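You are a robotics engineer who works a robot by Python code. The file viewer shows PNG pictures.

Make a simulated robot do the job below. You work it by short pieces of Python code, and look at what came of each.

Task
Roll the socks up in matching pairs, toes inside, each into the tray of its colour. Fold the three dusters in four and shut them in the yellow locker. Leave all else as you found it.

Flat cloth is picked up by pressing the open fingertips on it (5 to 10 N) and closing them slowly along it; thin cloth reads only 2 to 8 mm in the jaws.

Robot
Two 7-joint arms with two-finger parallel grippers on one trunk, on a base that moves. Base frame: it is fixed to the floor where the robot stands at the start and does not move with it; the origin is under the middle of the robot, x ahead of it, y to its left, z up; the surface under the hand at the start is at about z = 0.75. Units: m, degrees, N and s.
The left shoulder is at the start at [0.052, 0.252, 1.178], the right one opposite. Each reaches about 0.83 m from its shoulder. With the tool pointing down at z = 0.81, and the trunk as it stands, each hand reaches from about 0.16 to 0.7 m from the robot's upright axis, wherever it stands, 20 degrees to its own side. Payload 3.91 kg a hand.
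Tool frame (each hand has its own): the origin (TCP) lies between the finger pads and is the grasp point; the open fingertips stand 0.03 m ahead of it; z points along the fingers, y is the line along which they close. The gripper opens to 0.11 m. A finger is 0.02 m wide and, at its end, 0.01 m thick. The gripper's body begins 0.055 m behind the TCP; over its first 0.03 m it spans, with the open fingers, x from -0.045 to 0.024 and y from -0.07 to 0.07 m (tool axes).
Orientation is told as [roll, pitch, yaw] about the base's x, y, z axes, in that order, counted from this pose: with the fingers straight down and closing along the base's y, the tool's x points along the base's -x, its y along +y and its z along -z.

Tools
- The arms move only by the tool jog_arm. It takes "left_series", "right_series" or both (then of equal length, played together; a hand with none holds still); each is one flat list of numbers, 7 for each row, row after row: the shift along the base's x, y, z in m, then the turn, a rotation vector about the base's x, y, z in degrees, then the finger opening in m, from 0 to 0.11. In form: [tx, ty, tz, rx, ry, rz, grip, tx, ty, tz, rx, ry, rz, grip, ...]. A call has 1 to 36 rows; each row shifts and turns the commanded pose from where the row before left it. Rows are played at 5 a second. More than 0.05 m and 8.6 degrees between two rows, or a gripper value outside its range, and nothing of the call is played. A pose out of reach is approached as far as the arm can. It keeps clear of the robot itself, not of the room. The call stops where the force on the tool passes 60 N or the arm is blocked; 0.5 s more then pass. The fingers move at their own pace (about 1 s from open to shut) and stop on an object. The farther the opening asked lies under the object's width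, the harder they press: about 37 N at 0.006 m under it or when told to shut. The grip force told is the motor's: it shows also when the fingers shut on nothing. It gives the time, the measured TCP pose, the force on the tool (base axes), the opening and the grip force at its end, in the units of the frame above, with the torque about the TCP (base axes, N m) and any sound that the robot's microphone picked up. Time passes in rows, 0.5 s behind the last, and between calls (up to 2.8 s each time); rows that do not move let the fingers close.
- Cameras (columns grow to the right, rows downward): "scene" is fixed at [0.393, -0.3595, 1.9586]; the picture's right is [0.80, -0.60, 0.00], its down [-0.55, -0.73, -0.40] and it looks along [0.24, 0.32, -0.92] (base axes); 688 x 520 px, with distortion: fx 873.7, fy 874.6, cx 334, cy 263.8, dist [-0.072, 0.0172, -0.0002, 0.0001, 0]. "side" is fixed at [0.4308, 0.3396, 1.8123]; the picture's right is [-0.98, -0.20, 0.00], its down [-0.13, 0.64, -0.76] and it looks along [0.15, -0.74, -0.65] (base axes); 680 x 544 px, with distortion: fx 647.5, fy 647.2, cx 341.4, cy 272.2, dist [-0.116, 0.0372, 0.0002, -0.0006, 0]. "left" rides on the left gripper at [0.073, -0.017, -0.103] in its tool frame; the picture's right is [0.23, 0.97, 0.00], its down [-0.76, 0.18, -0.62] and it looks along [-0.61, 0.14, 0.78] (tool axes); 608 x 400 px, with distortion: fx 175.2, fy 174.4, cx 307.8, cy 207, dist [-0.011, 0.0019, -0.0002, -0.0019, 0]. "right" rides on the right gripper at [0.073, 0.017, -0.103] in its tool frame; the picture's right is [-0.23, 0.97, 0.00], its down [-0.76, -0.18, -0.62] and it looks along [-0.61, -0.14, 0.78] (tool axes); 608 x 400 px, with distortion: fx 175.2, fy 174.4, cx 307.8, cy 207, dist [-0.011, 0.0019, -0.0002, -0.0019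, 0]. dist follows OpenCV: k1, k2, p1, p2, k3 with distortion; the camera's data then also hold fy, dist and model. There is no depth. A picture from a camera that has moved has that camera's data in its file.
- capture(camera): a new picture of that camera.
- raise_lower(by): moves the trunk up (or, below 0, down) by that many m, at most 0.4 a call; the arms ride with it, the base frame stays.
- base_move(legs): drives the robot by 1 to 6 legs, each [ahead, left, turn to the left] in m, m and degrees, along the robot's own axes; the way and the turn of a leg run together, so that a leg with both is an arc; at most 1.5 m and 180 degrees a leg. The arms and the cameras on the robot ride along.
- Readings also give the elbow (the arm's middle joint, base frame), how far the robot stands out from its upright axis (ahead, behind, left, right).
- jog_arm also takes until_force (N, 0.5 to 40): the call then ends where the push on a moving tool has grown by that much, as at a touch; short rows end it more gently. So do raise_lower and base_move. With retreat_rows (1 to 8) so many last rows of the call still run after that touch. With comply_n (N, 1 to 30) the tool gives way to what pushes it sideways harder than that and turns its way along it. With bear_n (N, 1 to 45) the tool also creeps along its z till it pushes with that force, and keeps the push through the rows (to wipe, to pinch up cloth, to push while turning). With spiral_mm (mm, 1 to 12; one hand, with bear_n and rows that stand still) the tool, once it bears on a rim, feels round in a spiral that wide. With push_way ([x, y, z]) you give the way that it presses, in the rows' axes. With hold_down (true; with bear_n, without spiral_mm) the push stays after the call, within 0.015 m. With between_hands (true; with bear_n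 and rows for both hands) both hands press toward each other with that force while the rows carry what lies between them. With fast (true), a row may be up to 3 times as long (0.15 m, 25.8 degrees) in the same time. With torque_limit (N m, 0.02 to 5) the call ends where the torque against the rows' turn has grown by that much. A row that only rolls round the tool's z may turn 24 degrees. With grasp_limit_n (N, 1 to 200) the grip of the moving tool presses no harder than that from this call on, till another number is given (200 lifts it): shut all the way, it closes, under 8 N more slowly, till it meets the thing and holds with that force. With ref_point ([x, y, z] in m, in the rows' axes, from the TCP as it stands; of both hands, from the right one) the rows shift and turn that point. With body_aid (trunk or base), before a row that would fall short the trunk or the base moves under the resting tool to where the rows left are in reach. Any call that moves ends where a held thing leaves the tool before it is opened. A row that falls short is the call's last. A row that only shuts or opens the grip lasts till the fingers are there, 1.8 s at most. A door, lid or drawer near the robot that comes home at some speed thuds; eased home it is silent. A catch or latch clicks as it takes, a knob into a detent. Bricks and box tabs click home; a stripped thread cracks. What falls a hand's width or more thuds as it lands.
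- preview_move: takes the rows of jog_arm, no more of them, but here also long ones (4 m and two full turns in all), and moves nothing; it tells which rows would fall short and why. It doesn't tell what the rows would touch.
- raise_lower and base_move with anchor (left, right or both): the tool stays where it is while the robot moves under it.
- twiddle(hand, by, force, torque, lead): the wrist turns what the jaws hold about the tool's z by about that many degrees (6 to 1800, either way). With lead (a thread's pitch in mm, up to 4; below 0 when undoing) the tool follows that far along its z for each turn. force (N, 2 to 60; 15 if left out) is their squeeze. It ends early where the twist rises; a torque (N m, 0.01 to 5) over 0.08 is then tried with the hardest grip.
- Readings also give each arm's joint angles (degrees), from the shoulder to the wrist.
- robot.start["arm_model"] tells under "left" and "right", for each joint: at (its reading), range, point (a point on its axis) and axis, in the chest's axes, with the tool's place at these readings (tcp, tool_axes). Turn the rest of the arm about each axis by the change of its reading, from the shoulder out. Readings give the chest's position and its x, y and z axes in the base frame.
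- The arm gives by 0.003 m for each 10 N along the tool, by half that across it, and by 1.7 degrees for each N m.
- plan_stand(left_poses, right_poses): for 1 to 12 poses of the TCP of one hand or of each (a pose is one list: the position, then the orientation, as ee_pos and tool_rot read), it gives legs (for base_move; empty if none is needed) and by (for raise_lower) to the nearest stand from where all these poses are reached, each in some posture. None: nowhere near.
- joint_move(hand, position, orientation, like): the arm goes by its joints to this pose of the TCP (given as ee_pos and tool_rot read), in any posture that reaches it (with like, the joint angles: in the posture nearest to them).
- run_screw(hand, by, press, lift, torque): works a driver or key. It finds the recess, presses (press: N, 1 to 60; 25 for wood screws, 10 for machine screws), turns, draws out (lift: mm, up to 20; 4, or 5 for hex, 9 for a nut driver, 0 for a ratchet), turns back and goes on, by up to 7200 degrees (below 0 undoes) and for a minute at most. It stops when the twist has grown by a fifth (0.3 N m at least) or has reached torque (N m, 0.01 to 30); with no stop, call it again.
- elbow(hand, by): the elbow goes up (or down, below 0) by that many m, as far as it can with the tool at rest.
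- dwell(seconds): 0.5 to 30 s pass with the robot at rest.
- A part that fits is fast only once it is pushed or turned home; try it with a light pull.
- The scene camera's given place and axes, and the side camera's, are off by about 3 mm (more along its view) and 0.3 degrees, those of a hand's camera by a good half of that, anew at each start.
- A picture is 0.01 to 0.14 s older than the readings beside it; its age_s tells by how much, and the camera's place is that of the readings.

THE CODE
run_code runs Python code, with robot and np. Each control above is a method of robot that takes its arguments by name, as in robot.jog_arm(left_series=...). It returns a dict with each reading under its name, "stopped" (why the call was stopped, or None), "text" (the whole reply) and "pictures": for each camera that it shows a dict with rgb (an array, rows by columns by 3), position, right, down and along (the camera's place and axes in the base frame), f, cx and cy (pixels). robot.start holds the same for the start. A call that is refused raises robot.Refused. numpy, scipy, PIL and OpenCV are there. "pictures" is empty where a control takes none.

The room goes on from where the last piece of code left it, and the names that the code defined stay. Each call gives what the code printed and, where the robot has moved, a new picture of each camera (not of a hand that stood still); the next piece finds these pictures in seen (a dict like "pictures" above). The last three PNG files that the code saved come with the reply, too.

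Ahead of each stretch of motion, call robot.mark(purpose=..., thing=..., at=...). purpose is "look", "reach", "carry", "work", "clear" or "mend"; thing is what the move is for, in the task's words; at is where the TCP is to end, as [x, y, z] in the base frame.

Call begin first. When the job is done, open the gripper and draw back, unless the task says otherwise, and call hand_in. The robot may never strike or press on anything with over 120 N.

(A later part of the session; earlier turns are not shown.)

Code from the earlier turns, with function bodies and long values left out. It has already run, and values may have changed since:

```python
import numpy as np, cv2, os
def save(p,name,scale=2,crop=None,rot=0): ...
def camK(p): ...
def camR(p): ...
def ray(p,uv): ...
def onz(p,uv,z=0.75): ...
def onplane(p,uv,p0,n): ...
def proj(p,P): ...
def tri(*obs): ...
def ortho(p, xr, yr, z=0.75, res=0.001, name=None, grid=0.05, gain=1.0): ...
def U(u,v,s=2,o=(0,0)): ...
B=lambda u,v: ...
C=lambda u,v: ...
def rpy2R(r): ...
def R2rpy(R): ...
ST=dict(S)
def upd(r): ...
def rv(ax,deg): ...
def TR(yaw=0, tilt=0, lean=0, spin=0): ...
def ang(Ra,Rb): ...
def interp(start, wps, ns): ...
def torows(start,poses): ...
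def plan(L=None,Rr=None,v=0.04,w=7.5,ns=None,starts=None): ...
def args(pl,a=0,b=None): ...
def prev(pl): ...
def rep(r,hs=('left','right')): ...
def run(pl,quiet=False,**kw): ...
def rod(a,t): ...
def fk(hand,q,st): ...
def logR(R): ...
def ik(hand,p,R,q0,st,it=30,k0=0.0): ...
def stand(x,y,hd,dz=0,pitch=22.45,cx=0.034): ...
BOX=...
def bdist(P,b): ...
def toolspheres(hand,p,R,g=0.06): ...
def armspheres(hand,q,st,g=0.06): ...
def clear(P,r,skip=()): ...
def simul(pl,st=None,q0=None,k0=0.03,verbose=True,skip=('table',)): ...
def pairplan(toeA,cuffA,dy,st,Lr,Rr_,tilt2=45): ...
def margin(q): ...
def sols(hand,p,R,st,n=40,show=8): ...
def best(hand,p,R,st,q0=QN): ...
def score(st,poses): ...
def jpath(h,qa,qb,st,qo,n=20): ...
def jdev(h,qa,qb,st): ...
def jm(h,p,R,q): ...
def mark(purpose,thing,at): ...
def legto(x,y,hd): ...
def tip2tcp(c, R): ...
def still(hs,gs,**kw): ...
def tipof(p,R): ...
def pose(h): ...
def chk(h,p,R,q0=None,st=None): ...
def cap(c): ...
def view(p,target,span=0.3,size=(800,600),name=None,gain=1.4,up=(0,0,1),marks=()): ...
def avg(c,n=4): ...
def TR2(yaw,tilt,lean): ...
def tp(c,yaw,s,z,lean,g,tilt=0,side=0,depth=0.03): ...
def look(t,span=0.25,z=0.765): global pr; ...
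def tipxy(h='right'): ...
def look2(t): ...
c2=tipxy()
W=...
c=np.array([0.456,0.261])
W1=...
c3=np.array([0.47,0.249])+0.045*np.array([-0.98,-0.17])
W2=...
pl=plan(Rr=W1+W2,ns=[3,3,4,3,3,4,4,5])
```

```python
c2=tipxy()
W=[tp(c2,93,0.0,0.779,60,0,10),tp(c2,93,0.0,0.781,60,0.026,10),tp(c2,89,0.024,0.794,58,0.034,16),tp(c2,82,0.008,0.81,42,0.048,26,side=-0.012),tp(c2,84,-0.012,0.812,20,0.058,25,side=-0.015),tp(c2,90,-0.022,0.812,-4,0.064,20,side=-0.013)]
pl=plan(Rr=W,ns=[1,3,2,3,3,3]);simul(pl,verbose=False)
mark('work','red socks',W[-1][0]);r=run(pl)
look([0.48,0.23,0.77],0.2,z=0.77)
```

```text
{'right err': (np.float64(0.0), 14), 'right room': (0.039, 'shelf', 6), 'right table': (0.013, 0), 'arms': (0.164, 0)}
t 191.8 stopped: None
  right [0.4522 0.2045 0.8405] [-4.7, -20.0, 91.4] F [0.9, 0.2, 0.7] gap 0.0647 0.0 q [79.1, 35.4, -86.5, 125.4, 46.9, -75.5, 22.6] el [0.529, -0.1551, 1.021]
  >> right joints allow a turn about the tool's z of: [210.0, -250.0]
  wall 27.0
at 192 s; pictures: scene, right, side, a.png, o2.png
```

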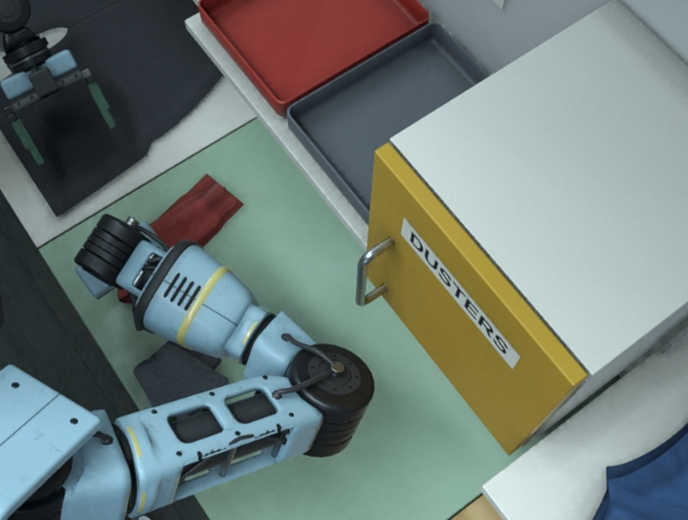

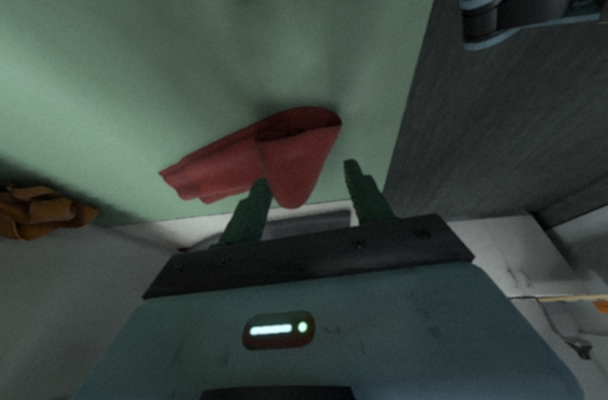

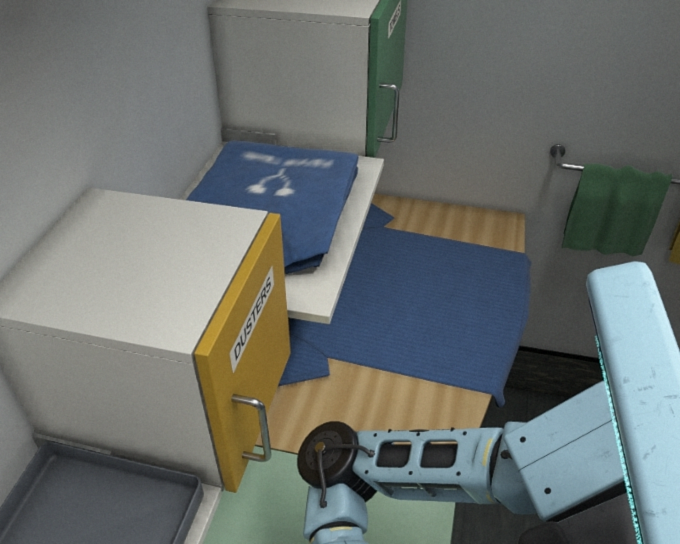

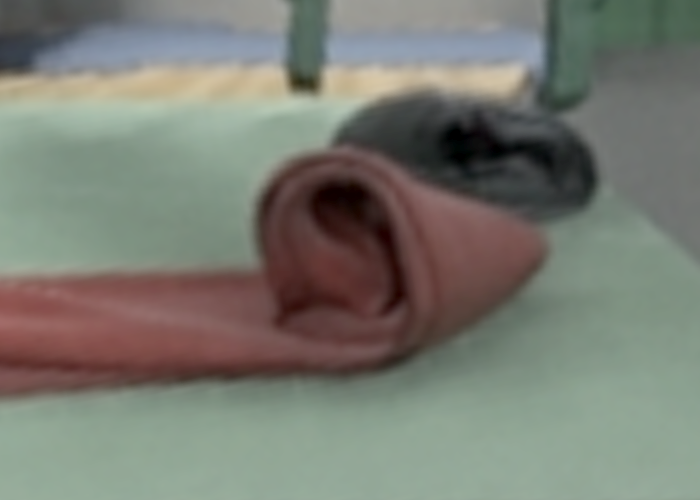

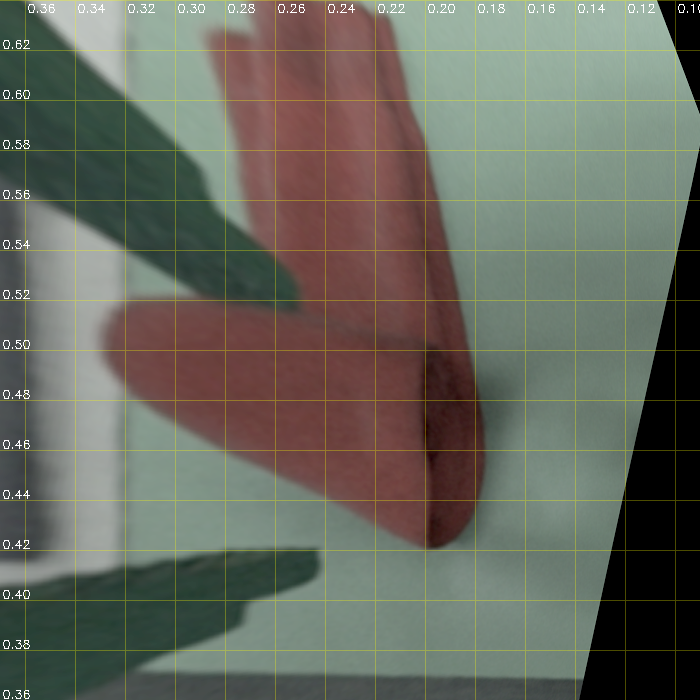

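```python
c=np.array([0.44,0.235])
W1=[tp(c,84,0.026,0.80,-20,0.072,15),tp(c,84,0.030,0.769,-20,0.072,15),tp(c,84,0.033,0.764,-20,0.02,15),tp(c,84,0.033,0.764,-20,0.0,15)]
c3=np.array([0.473,0.232])+0.045*np.array([-0.97,-0.24])
W2=[tp(c3,88,0.0,0.779,-15,0,15),tp(c3,93,0.008,0.795,8,0,18),tp(c3,98,0.026,0.799,35,0,18),tp(c3+0.05*np.array([0.99,0.12]),104,0,0.786,62,0,10)]
pl=plan(Rr=W1+W2,ns=[3,3,4,3,3,4,4,4]);simul(pl)
mark('work','red socks',W2[-1][0]);r=run(pl)
look2([0.48,0.23,0.775])
```

```text
2 right [ 79.  24. -92. 122.  31. -92.  33.] el [ 0.52 -0.09  1.  ]
5 right [ 75.  25. -93. 118.  27. -88.  31.] el [ 0.51 -0.1   0.99]
9 right [ 73.  25. -91. 117.  26. -88.  30.] el [ 0.51 -0.1   0.98]
12 right [ 72.  25. -90. 117.  25. -89.  28.] el [ 0.5  -0.11  0.97]
15 right [ 70.  26. -89. 124.  29. -91.  28.] el [ 0.5  -0.11  0.97]
19 right [ 72.  33. -77. 118.  60. -76.  10.] el [ 0.51 -0.15  0.99]
23 right [ 73.  29. -71.  93.  94. -81. -14.] el [ 0.52 -0.13  0.99]
27 right [  79.    7.  -75.   42.  111. -109.  -39.] el [0.5 0.  1. ]
{'right err': (np.float64(0.0), 27), 'right room': (0.04, 'shelf', 25), 'right table': (0.017, 27), 'arms': (0.141, 27)}
t 198.4 stopped: None
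  right [0.5041 0.2289 0.7993] [62.5, -5.0, 95.1] F [1.4, -1.5, -0.3] gap 0.0112 36.5 q [80.1, 7.4, -79.9, 42.1, 115.3, -107.1, -39.7] el [0.507, 0.004, 1.004]
  >> right joints allow a turn about the tool's z of: [220.0, -130.0]
  wall 88.7
at 199 s; pictures: scene, right, side, a.png, b.png
```

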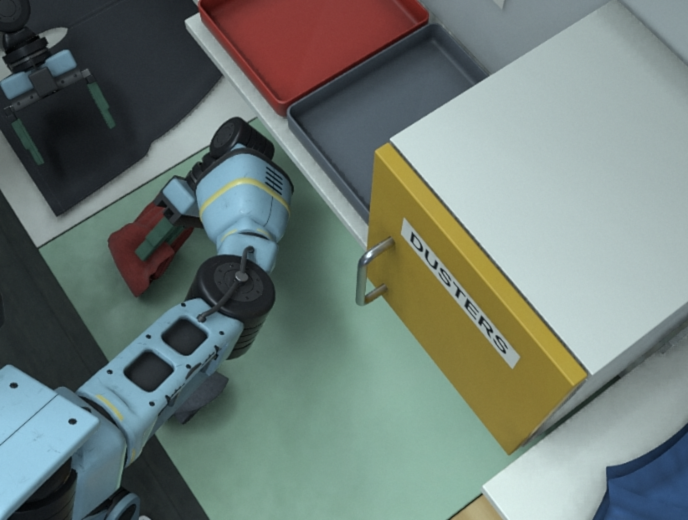

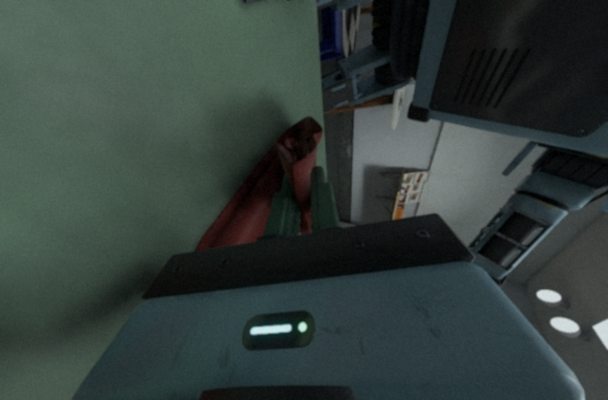

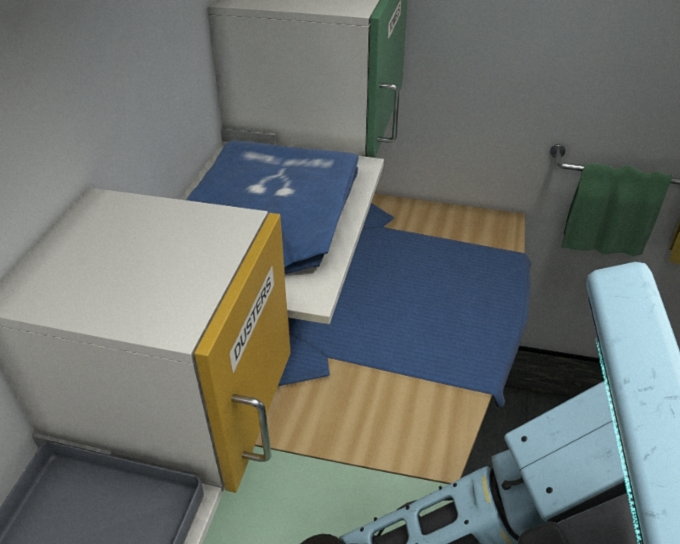

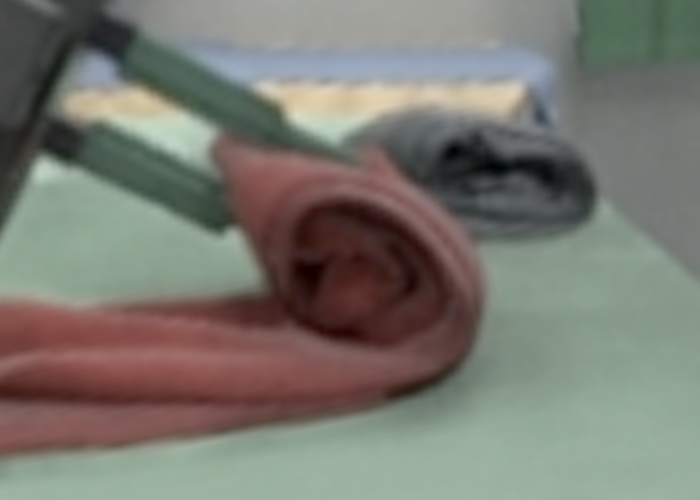

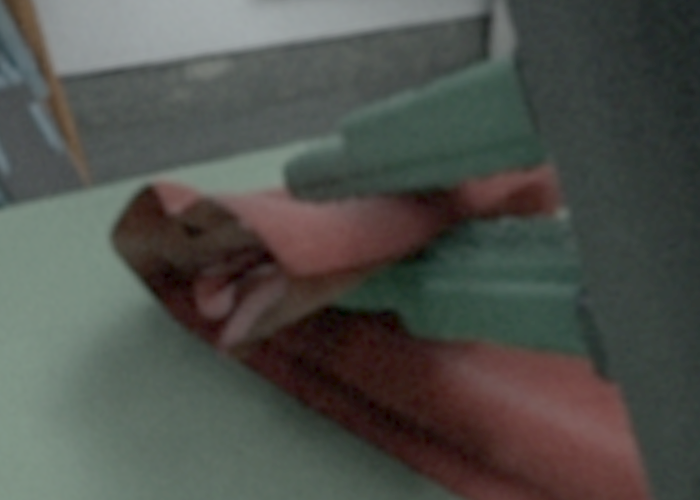

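```python
c2=tipxy()
W=[tp(c2,106,0.008,0.781,60,0,12,side=0.004),tp(c2,106,0.008,0.783,60,0.028,12,side=0.004),tp(c2,100,0.032,0.798,58,0.038,20),tp(c2,92,0.012,0.816,42,0.052,30,side=-0.012),tp(c2,96,-0.008,0.82,20,0.062,27,side=-0.015),tp(c2,104,-0.02,0.82,-4,0.07,20,side=-0.013)]
pl=plan(Rr=W,ns=[1,3,2,3,3,4]);simul(pl)
mark('work','red socks',W[-1][0]);r=run(pl)
look([0.48,0.24,0.77],0.2,z=0.77)
```

```text
0 right [  81.    6.  -80.   39.  114. -106.  -42.] el [0.51 0.01 1.01]
3 right [  81.    6.  -79.   40.  113. -107.  -42.] el [0.51 0.01 1.01]
5 right [ 78.  16. -73.  52. 116. -98. -34.] el [ 0.52 -0.05  1.  ]
8 right [ 70.  37. -67.  92. 106. -71. -18.] el [ 0.51 -0.17  1.  ]
11 right [ 73.  40. -72. 110.  82. -67.  -7.] el [ 0.51 -0.19  1.01]
15 right [ 76.  37. -79. 123.  55. -75.   1.] el [ 0.52 -0.17  1.01]
{'right err': (np.float64(0.0), 15), 'right room': (0.027, 'shelf', 7), 'right table': (0.015, 0), 'arms': (0.136, 0)}
t 202.7 stopped: None
  right [0.4624 0.1998 0.8485] [-4.1, -20.0, 105.1] F [1.0, 0.1, 0.4] gap 0.07 0.1 q [82.0, 38.1, -85.9, 123.4, 56.6, -70.9, 4.3] el [0.5349, -0.167, 1.037]
  >> right joints allow a turn about the tool's z of: [220.0, -220.0]
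  wall 31.7
at 203 s; pictures: scene, right, side, a.png, o2.png
```

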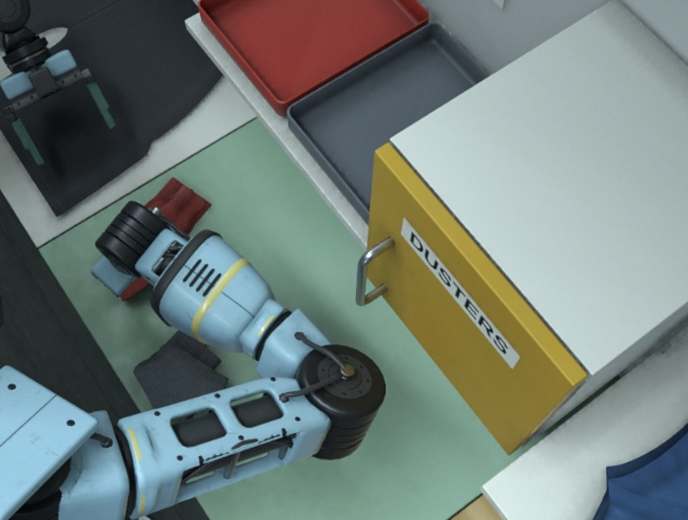

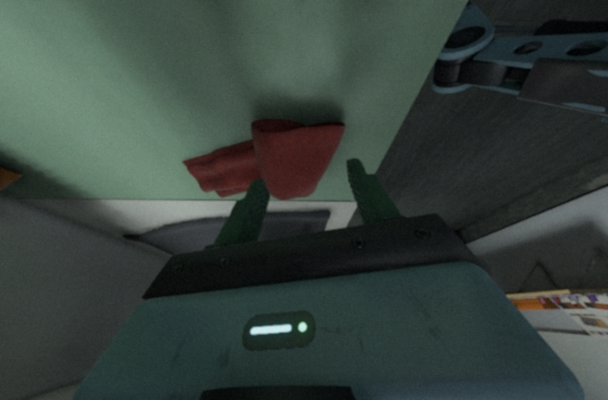

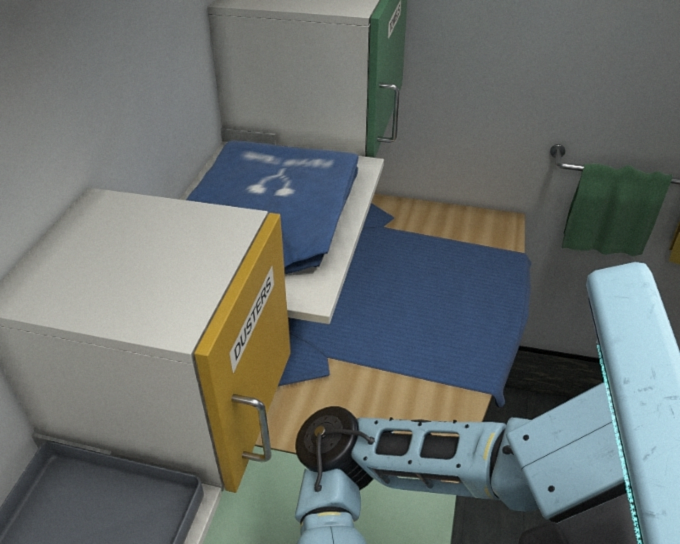

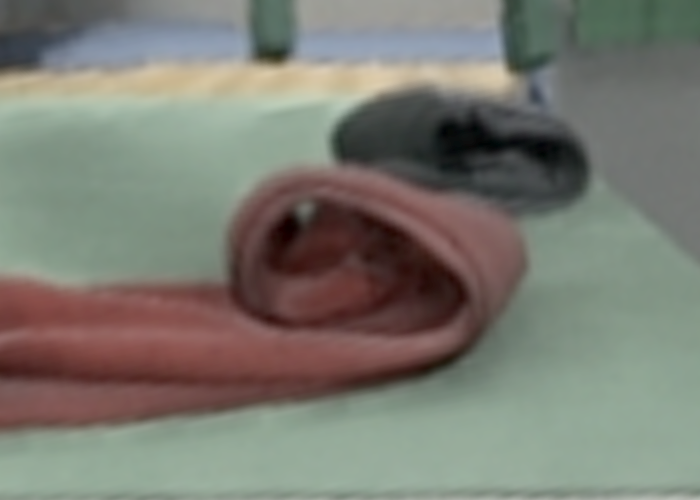

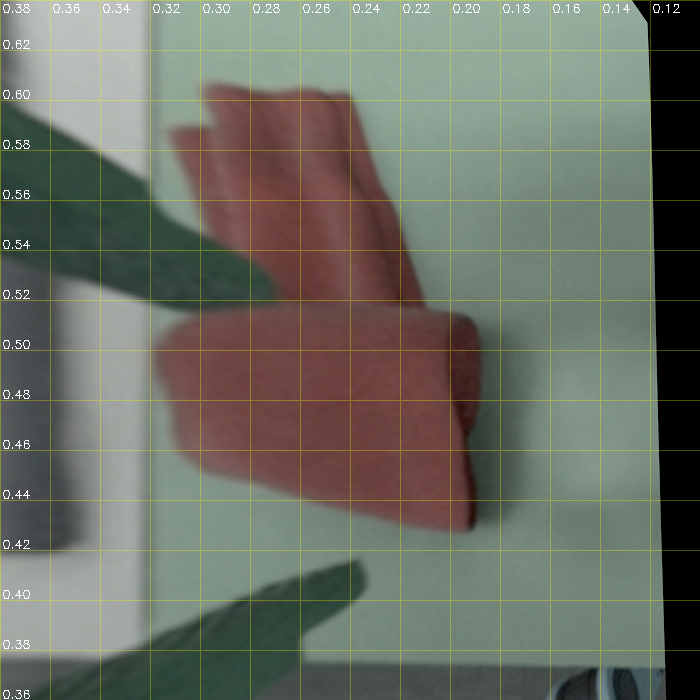

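```python
c=np.array([0.437,0.24])
W1=[tp(c,90,0.028,0.805,-20,0.076,15),tp(c,90,0.031,0.770,-20,0.076,15),tp(c,90,0.034,0.765,-20,0.02,15),tp(c,90,0.034,0.765,-20,0.0,15)]
c3=np.array([0.471,0.24])+0.055*np.array([-0.93,-0.37])
W2=[tp(c3,92,0.0,0.78,-15,0,15),tp(c3,95,0.01,0.798,8,0,18),tp(c3,99,0.032,0.803,35,0,20),tp(c3+0.062*np.array([0.95,0.3]),104,0,0.787,62,0,12)]
pl=plan(Rr=W1+W2,ns=[3,3,4,3,3,4,4,4]);simul(pl)
mark('work','red socks',W2[-1][0]);r=run(pl)
look2([0.48,0.24,0.775])
```

```text
2 right [ 79.  25. -91. 122.  32. -90.  27.] el [ 0.53 -0.1   1.  ]
5 right [ 75.  25. -92. 118.  27. -86.  25.] el [ 0.51 -0.1   0.99]
9 right [ 73.  25. -90. 117.  26. -85.  23.] el [ 0.51 -0.11  0.98]
12 right [ 72.  25. -89. 117.  26. -86.  22.] el [ 0.5  -0.11  0.97]
15 right [ 69.  27. -88. 126.  28. -90.  24.] el [ 0.5  -0.12  0.97]
19 right [ 71.  33. -77. 119.  60. -77.   9.] el [ 0.51 -0.15  0.99]
23 right [ 72.  30. -70.  95.  94. -81. -14.] el [ 0.51 -0.13  0.99]
27 right [  78.    6.  -74.   41.  111. -108.  -39.] el [0.5  0.01 1.  ]
{'right err': (np.float64(0.0), 27), 'right room': (0.034, 'handle', 0), 'right table': (0.017, 27), 'arms': (0.136, 27)}
t 209.9 stopped: None
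  right [0.5056 0.2385 0.8008] [62.4, -5.8, 93.4] F [1.0, -0.8, 0.5] gap 0.0115 32.7 q [79.8, 6.4, -78.2, 40.5, 114.7, -106.5, -39.5] el [0.5041, 0.009, 1.004]
  >> right joints allow a turn about the tool's z of: [220.0, -130.0]
  wall 108.7
at 210 s; pictures: scene, right, side, a.png, b.png
```

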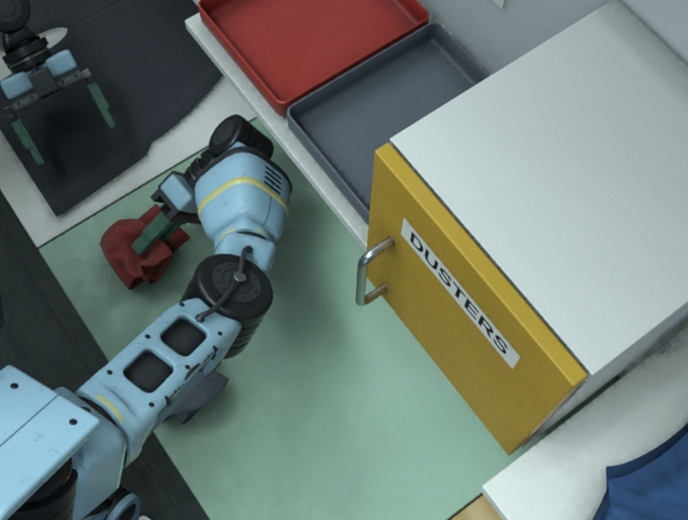

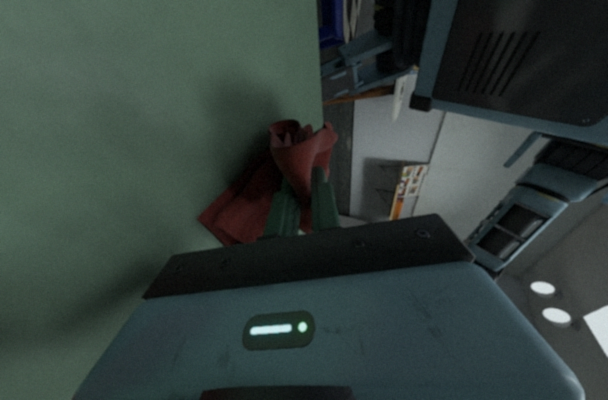

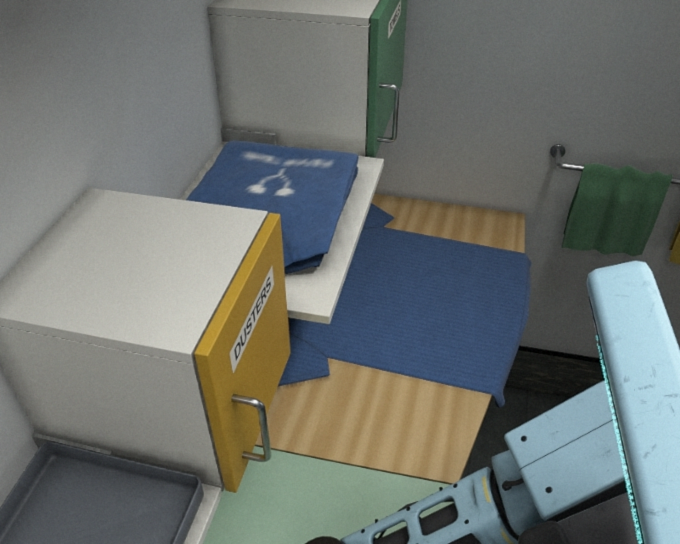

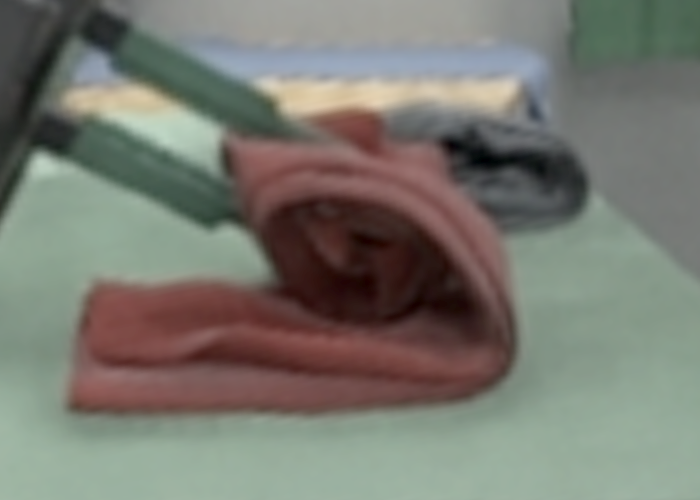

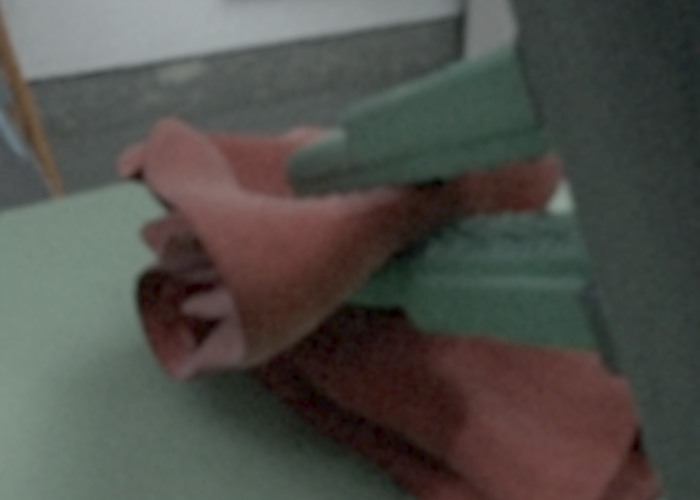

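```python
c2=tipxy()
W=[tp(c2,105,0.0,0.783,60,0,12),tp(c2,105,0.0,0.785,60,0.03,12),tp(c2,99,0.026,0.80,58,0.04,21),tp(c2,91,0.006,0.82,42,0.055,30,side=-0.012),tp(c2,95,-0.012,0.824,20,0.07,27,side=-0.015),tp(c2,102,-0.02,0.824,-4,0.08,20,side=-0.013)]
pl=plan(Rr=W,ns=[1,3,2,3,3,3]);simul(pl,verbose=False)
mark('work','red socks',W[-1][0]);r=run(pl)
look([0.48,0.24,0.77],0.2,z=0.772)
```

```text
{'right err': (np.float64(0.0), 15), 'right room': (0.028, 'shelf', 7), 'right table': (0.017, 0), 'arms': (0.134, 0)}
t 213.9 stopped: None
  right [0.4628 0.2104 0.8522] [-4.1, -20.1, 103.4] F [0.8, 0.0, 0.5] gap 0.0804 0.2 q [83.5, 36.2, -86.8, 122.6, 56.4, -71.1, 7.4] el [0.5391, -0.155, 1.041]
  >> right joints allow a turn about the tool's z of: [220.0, -220.0]
  wall 36.8
at 214 s; pictures: scene, right, side, a.png, o2.png
```

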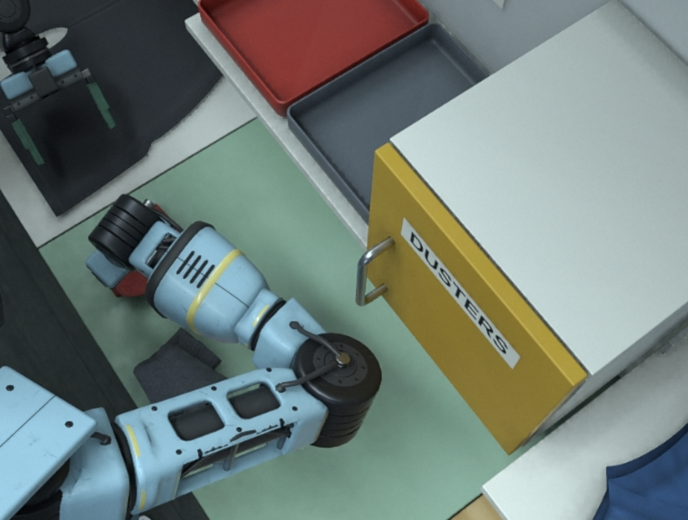

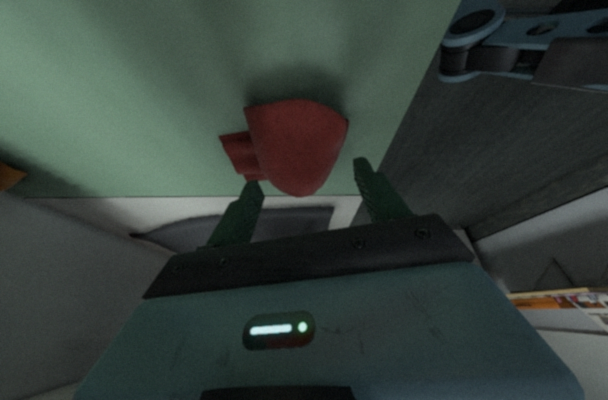

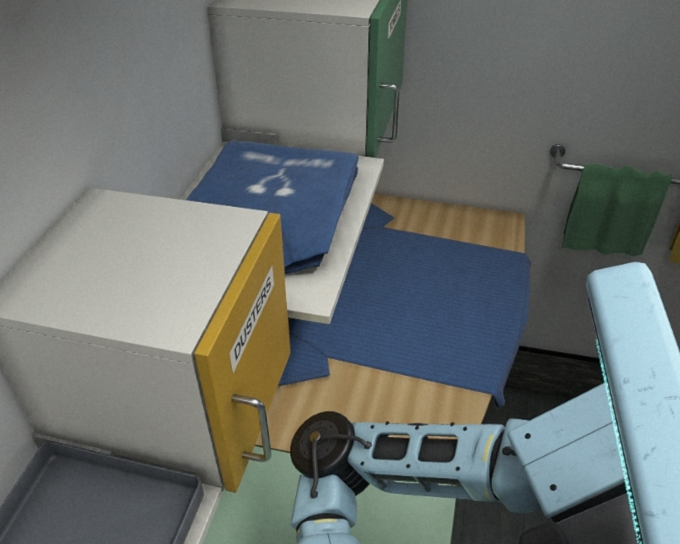

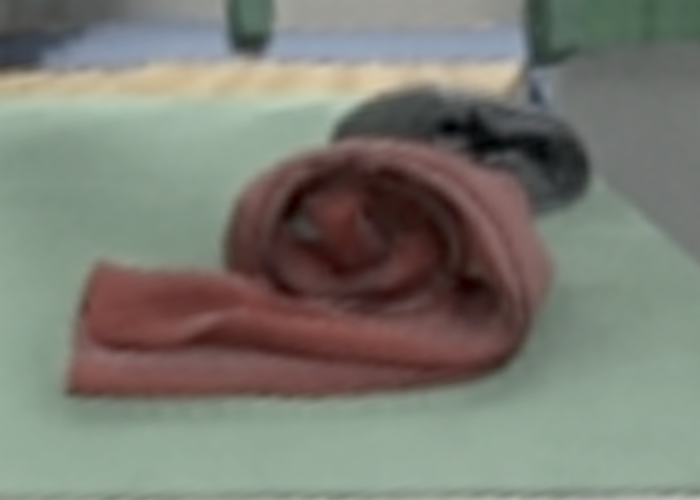

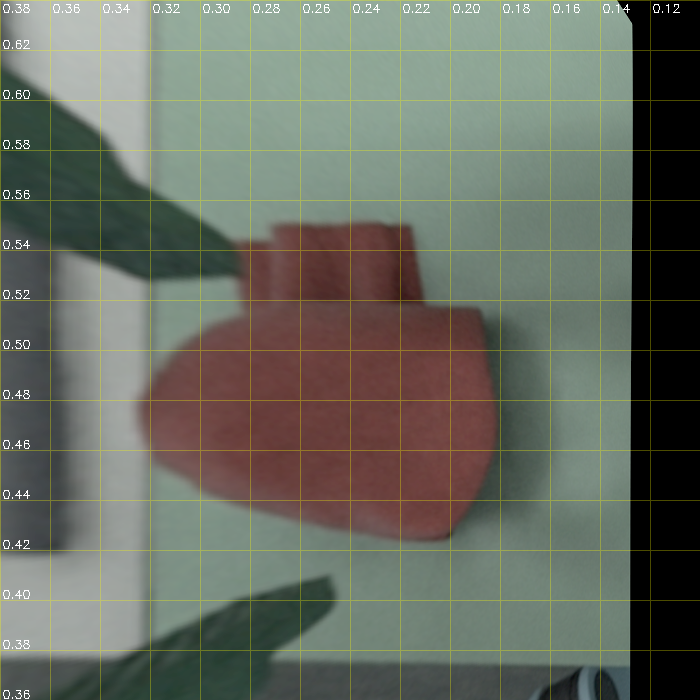

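```python
BOX.pop('trays');BOX['rimF']=([0.695,-0.07,1.05],[0.708,0.355,1.078]);BOX['rimM']=([0.695,0.14,1.05],[0.93,0.16,1.078]);BOX['rimL']=([0.695,0.343,1.05],[0.93,0.355,1.078])
print(onz(seen['scene'],[(201,10),(282,107),(428,15),(288,110),(435,22)],1.076).round(3))
c=np.array([0.428,0.241])
W1=[tp(c,92,0.036,0.812,-18,0.09,15),tp(c,92,0.039,0.770,-18,0.09,15),tp(c,92,0.041,0.766,-18,0.02,15),tp(c,92,0.041,0.766,-18,0.0,15)]
cT=np.array([0.835,0.262]);yT=-65
W2=[tp([0.47,0.24],85,0,0.87,0,0,12),tp([0.53,0.24],45,0,1.03,20,0,12),tp([0.62,0.24],-10,0,1.18,42,0,8),tp(cT,yT,0.085,1.185,50,0,0)]
W3=[tp(cT,yT,0.07,1.15,50,0),tp(cT,yT,0.0,1.094,52,0)]
pl=plan(Rr=W1+W2+W3,ns=[2,3,4,3,4,6,8,8,2,4]);simul(pl)
```

```text
[[0.701 0.334 1.076]
 [0.698 0.152 1.076]
 [0.927 0.154 1.076]
 [0.701 0.144 1.076]
 [0.927 0.14  1.076]]
2 right [ 81.  25. -91. 122.  36. -87.  26.] el [ 0.53 -0.1   1.02]
5 right [ 77.  25. -93. 118.  31. -83.  24.] el [ 0.52 -0.1   0.99]
9 right [ 75.  26. -91. 117.  30. -83.  22.] el [ 0.51 -0.11  0.99]
12 right [ 73.  26. -89. 117.  29. -84.  21.] el [ 0.51 -0.11  0.98]
16 right [ 81.  26. -74. 118.  61. -93.  23.] el [ 0.54 -0.1   1.02]
22 right [ 94.  32. -58. 113.  85. -93.  57.] el [ 0.56 -0.12  1.1 ]
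30 right [107.  37. -52. 111.  79. -85. 106.] el [ 0.57 -0.15  1.17]
38 right [108.  30. -58.  97.  46. -92. 141.] el [ 0.57 -0.11  1.17]
40 right [103.  29. -57.  96.  42. -89. 140.] el [ 0.57 -0.11  1.15]
44 right [ 97.  23. -55.  81.  33. -77. 133.] el [ 0.57 -0.07  1.11]
{'right err': (np.float64(0.0), 44), 'right room': (-0.024, 'handle', 35), 'right table': (0.072, 8), 'arms': (0.188, 7)}
at 214 s; pictures: none, as the robot has not moved
```

```python
W2=[tp([0.47,0.24],80,0,0.86,5,0,15),tp([0.49,0.25],35,0,0.90,35,0,20),tp([0.55,0.26],-30,0,0.95,55,0,10),tp([0.6,0.26],-60,0,1.12,62,0,0),tp([0.66,0.255],yT,0,1.19,60,0,0),tp(cT,yT,0.085,1.185,54,0,0)]
pl=plan(Rr=W1+W2+W3,ns=[2,3,4,3,4,7,8,5,3,3,2,4]);simul(pl);simul(pl,k0=0.0,verbose=False);simul(pl,k0=0.1,verbose=False)
```

```text
2 right [ 81.  25. -91. 122.  36. -87.  26.] el [ 0.53 -0.1   1.02]
5 right [ 77.  25. -93. 118.  31. -83.  24.] el [ 0.52 -0.1   0.99]
9 right [ 75.  26. -91. 117.  30. -83.  22.] el [ 0.51 -0.11  0.99]
12 right [ 73.  26. -89. 117.  29. -84.  21.] el [ 0.51 -0.11  0.98]
16 right [ 78.  29. -72. 118.  61. -88.  25.] el [ 0.53 -0.12  1.01]
23 right [ 64.  37. -56. 126.  57. -71.  66.] el [ 0.49 -0.19  0.98]
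31 right [ 47.  21. -45. 133.   7. -84. 116.] el [ 0.42 -0.13  0.9 ]
36 right [  67.    1.  -35.  130.   -5. -111.  119.] el [0.46 0.01 0.96]
39 right [  79.   -4.  -26.  117.   -4. -114.  113.] el [0.49 0.05 1.02]
42 right [  84.    2.  -16.  101.    5. -107.  107.] el [0.52 0.02 1.04]
44 right [  82.    2.  -17.   96.    6. -105.  107.] el [0.52 0.02 1.04]
48 right [ 81.   3. -19.  81.   6. -86. 107.] el [0.52 0.02 1.03]
{'right err': (np.float64(0.015), 38), 'right room': (0.024, 'rimF', 48), 'right table': (0.072, 8), 'arms': (0.188, 7)}
{'right err': (np.float64(0.007), 38), 'right room': (0.016, 'handle', 16), 'right table': (0.072, 8), 'arms': (0.188, 7)}
{'right err': (np.float64(0.005), 38), 'right room': (0.024, 'rimF', 48), 'right table': (0.071, 32), 'arms': (0.188, 7)}
at 214 s; pictures: none, as the robot has not moved
```

```python
W2=[tp([0.455,0.235],78,0,0.85,5,0,20),tp([0.48,0.25],35,0,0.895,35,0,22),tp([0.55,0.26],-30,0,0.95,58,0,10),tp([0.6,0.26],-60,0,1.12,70,0,0),tp([0.67,0.25],yT,0,1.195,68,0,0),tp(cT,yT,0.085,1.185,58,0,0)]
pl=plan(Rr=W1+W2,ns=[2,3,4,3,4,7,8,5,3,3]);simul(pl,verbose=False)
mark('reach','red socks',W1[-1][0]);r=run(plan(Rr=W1,ns=[2,3,4,3]))
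pl=plan(Rr=W2,ns=[4,7,8,5,3,3]);simul(pl)
if 'every row' in prev(pl)['text'] and ST['right_finger_gap']>0.007:
    pl1=plan(Rr=W2[:3],ns=[4,7,8]);mark('carry','red socks',W2[-1][0]);r=run(pl1)
    view(avg('left',2),pose('right')[0]-[0,0,0.04],0.25,name='a.png',size=(700,500))
```

```text
{'right err': (np.float64(0.0), 42), 'right room': (0.025, 'handle', 0), 'right table': (0.07, 32), 'arms': (0.188, 7)}
t 217.8 stopped: None
  right [0.4604 0.2347 0.7937] [-18.4, -14.0, 96.5] F [0.6, 0.4, 2.2] gap 0.0148 33.2 q [79.1, 25.2, -95.3, 116.6, 31.8, -81.2, 25.5] el [0.5251, -0.0981, 1.0031]
  >> right joints allow a turn about the tool's z of: [210.0, -250.0]
  wall 41.1
3 right [ 79.  33. -78. 124.  57. -80.  32.] el [ 0.53 -0.14  1.02]
10 right [ 65.  39. -60. 128.  53. -67.  70.] el [ 0.5  -0.19  0.98]
18 right [ 45.  22. -45. 134.   5. -80. 117.] el [ 0.41 -0.14  0.89]
23 right [  61.    2.  -37.  133.  -12. -102.  118.] el [ 0.44 -0.    0.93]
26 right [  75.   -2.  -25.  120.   -8. -106.  111.] el [0.49 0.04 1.  ]
29 right [  81.    1.  -16.  104.    2. -104.  105.] el [0.51 0.02 1.03]
{'right err': (np.float64(0.0), 29), 'right room': (0.037, 'handle', 2), 'right table': (0.079, 19), 'arms': (0.197, 0)}
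rows 30 [4, 7, 8, 5, 3, 3] | every row is in reach
t 222.1 stopped: None
  right [0.5328 0.2403 0.9644] [58.4, -5.1, -38.5] F [1.3, 0.6, 0.9] gap 0.014 29.8 q [49.7, 26.3, -50.0, 134.0, 5.7, -79.3, 123.6] el [0.4359, -0.15, 0.9131]
  >> right joints allow a turn about the tool's z of: [90.0, -360.0]
  wall 79.5
at 222 s; pictures: scene, right, side, a.png
```

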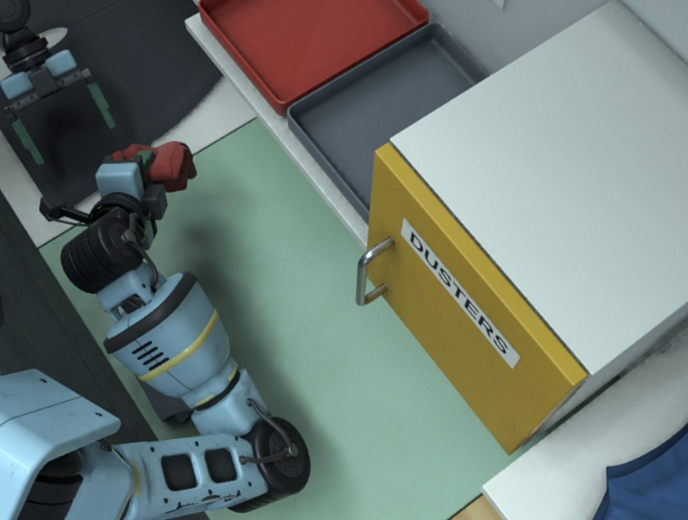

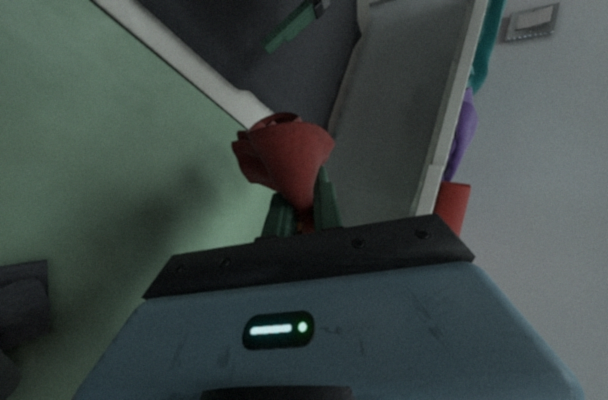

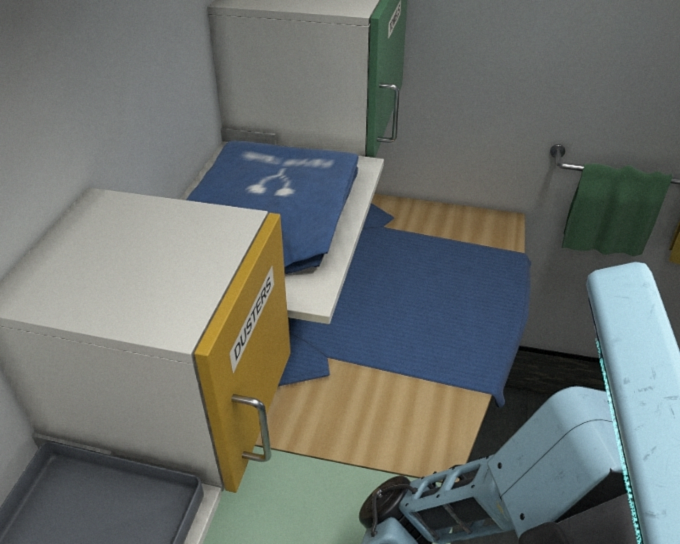

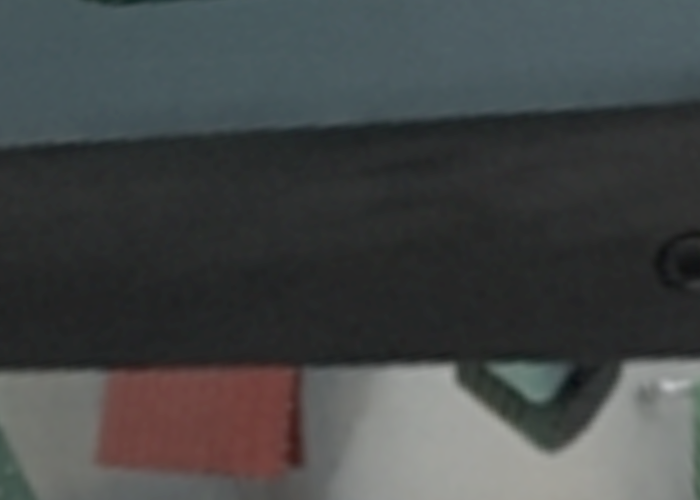

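```python
pL_=cap('left');V=view(pL_,pose('right')[0]-[0,0,0.04],0.25,size=(700,500))
for uv in[(100,465),(295,470)]: print(onplane(V,uv,[0.565,0.28,0],[0.5,0.866,0]).round(3))
pl=plan(Rr=W2[3:],ns=[5,3,3]);simul(pl)
r=run(pl)
view(avg('right',3),pose('right')[0]+[0.03,0.01,-0.06],0.3,name='b.png',size=(700,600),gain=1.5)
```

```text
[0.618 0.249 0.849]
[0.543 0.293 0.849]
4 right [  64.    6.  -40.  133.   -9. -103.  123.] el [ 0.46 -0.02  0.94]
7 right [  76.    1.  -28.  120.   -4. -107.  116.] el [0.5  0.02 1.  ]
10 right [  82.    4.  -18.  104.    6. -103.  109.] el [0.52 0.01 1.03]
{'right err': (np.float64(0.0), 10), 'right room': (0.082, 'shelf', 10), 'right table': (0.099, 0), 'arms': (0.229, 0)}
t 225.9 stopped: None
  right [0.7353 0.2159 1.2008] [58.0, 0.1, -64.7] F [0.7, 0.6, 0.1] gap 0.0137 29.7 q [84.6, 10.9, -25.0, 103.6, 13.3, -101.7, 116.7] el [0.539, -0.0221, 1.0482]
  >> right joints allow a turn about the tool's z of: [90.0, -360.0]
  wall 52.8
at 226 s; pictures: scene, right, side, b.png
```

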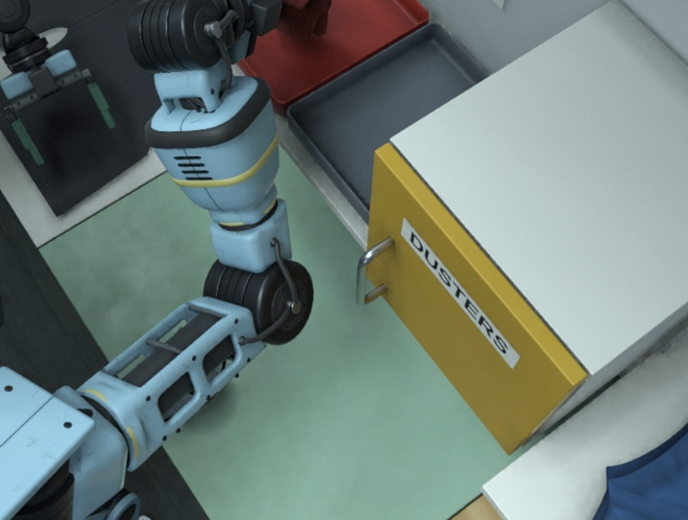

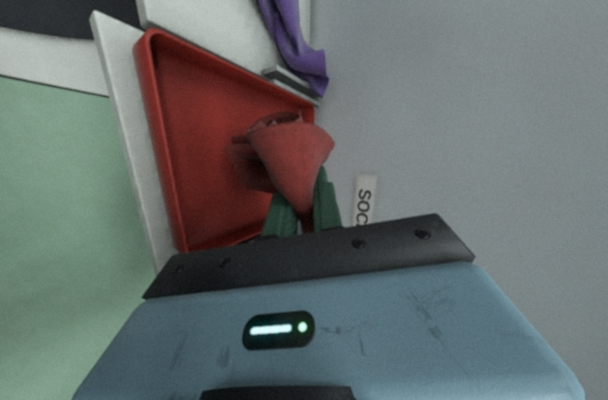

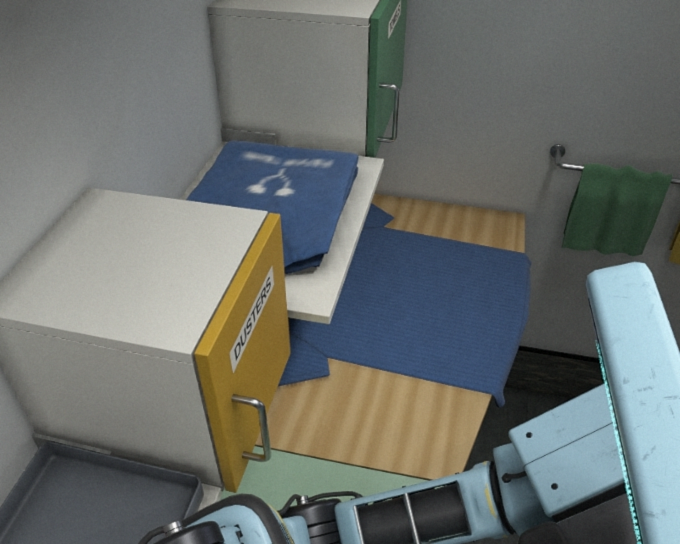

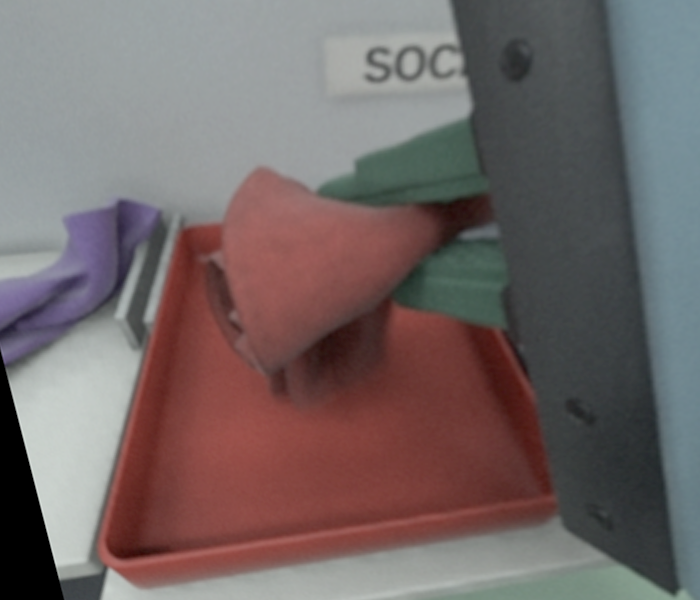

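```python
print(tri((seen['right'],(147,32)),(seen['scene'],(199,8))))
cT=np.array([0.835,0.25]);yT=-70
W3=[tp(cT,yT,0.072,1.155,57,0),tp(cT,yT,0.028,1.115,55,0),tp(cT,yT,0.0,1.093,53,0)]
pl=plan(Rr=W3,ns=[2,3,3]);simul(pl)
mark('carry','red socks',W3[-1][0]);r=run(pl,until_force=6)
view(avg('right',3),pose('right')[0]+[0.01,0.005,-0.02],0.25,name='b.png',size=(700,600),gain=1.5)
```

```text
(array([0.6956, 0.3282, 1.0888]), [0.0003, 0.0003])
1 right [  82.   10.  -27.  102.    8. -101.  120.] el [ 0.53 -0.02  1.03]
4 right [ 81.   9. -26.  92.   7. -92. 118.] el [ 0.53 -0.01  1.03]
7 right [ 82.   7. -25.  83.   7. -87. 116.] el [ 0.53 -0.    1.03]
{'right err': (np.float64(0.0), 7), 'right room': (0.02, 'rimF', 7), 'right table': (0.216, 3), 'arms': (0.337, 7)}
t 231.4 stopped: None
  right [0.8126 0.2415 1.1108] [53.1, -0.3, -70.4] F [0.8, 0.4, 0.4] gap 0.0137 29.5 q [82.5, 8.4, -27.6, 83.1, 7.8, -87.1, 118.3] el [0.529, -0.0089, 1.037]
  >> right joints allow a turn about the tool's z of: [80.0, -340.0]
  wall 85.4
at 231 s; pictures: scene, right, side, b.png
```

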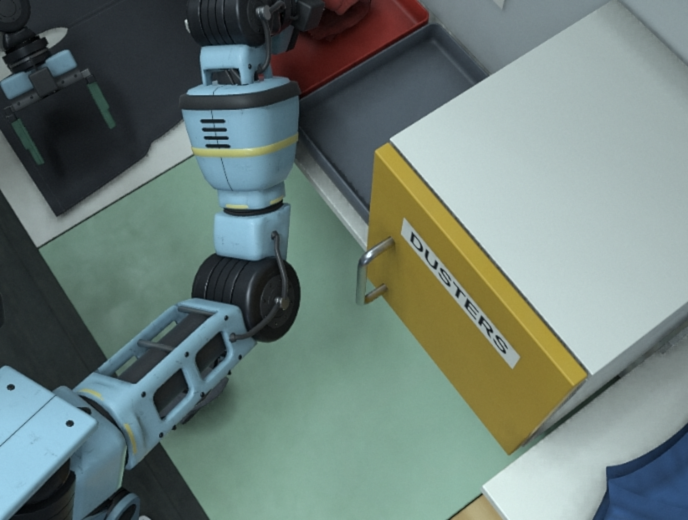

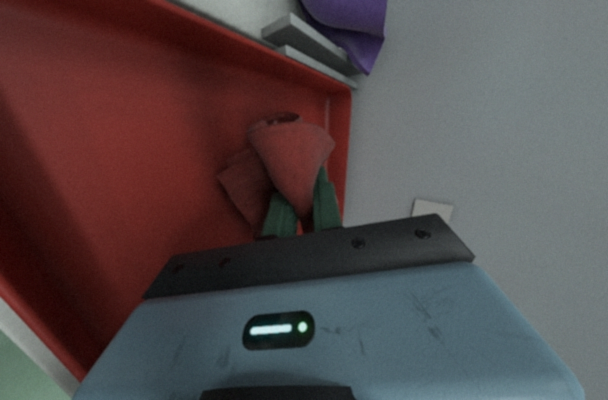

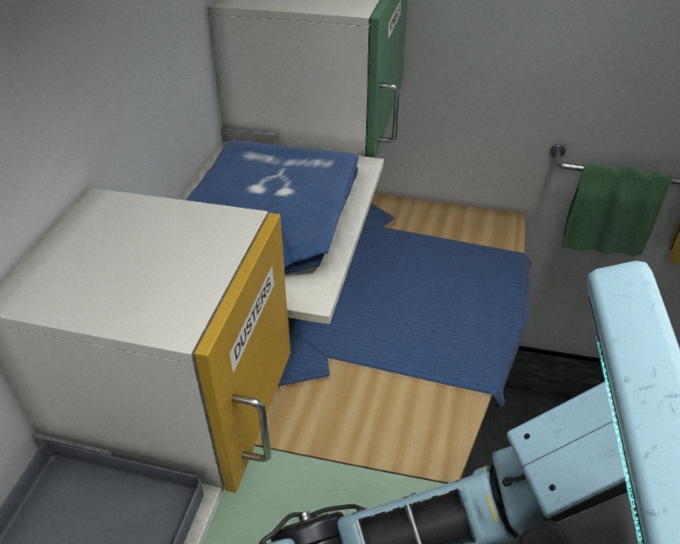

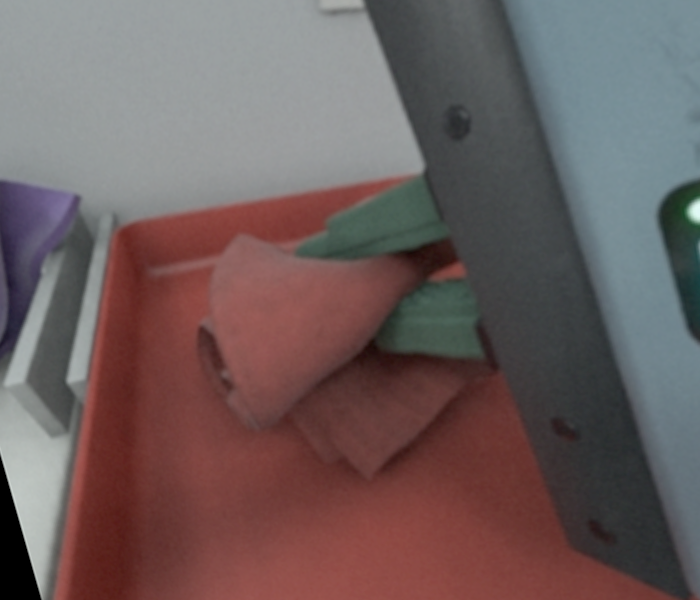

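```python
for k in('rimF','rimM','rimL'): BOX[k][1][2]=1.09
W=[tp(cT,yT,0.008,1.089,53,0),tp(cT,yT,0.008,1.091,53,0.032),tp(cT,yT,0.04,1.113,53,0.04),tp(cT,yT,0.10,1.16,56,0.05),tp(cT,yT,0.17,1.165,60,0.06)]
pl=plan(Rr=W,ns=[1,3,2,2,3]);simul(pl)
mark('clear','red socks',W[-1][0]);r=run(pl)
view(avg('right',3),[0.83,0.25,1.08],0.25,name='b.png',size=(700,600),gain=1.5)
```

```text
0 right [ 81.   9. -27.  86.   8. -88. 118.] el [ 0.53 -0.01  1.03]
3 right [ 81.   8. -26.  86.   7. -88. 117.] el [ 0.52 -0.01  1.03]
5 right [ 80.   8. -25.  93.   7. -96. 117.] el [ 0.52 -0.01  1.02]
7 right [  80.    8.  -25.  108.    6. -107.  118.] el [ 0.52 -0.01  1.03]
10 right [  76.    9.  -27.  124.    3. -114.  121.] el [ 0.52 -0.02  1.01]
{'right err': (np.float64(0.016), 10), 'right room': (0.003, 'rimF', 0), 'right table': (0.193, 10), 'arms': (0.334, 0)}
t 234.1 stopped: None
  right [0.6507 0.183  1.1801] [59.7, 0.1, -69.8] F [0.6, 0.5, 0.6] gap 0.0599 0.0 q [80.1, 15.8, -32.0, 124.0, 11.1, -114.9, 129.4] el [0.534, -0.052, 1.027]
  >> right joints allow a turn about the tool's z of: [40.0, -360.0]
  wall 31.9
at 234 s; pictures: scene, right, side, b.png
```

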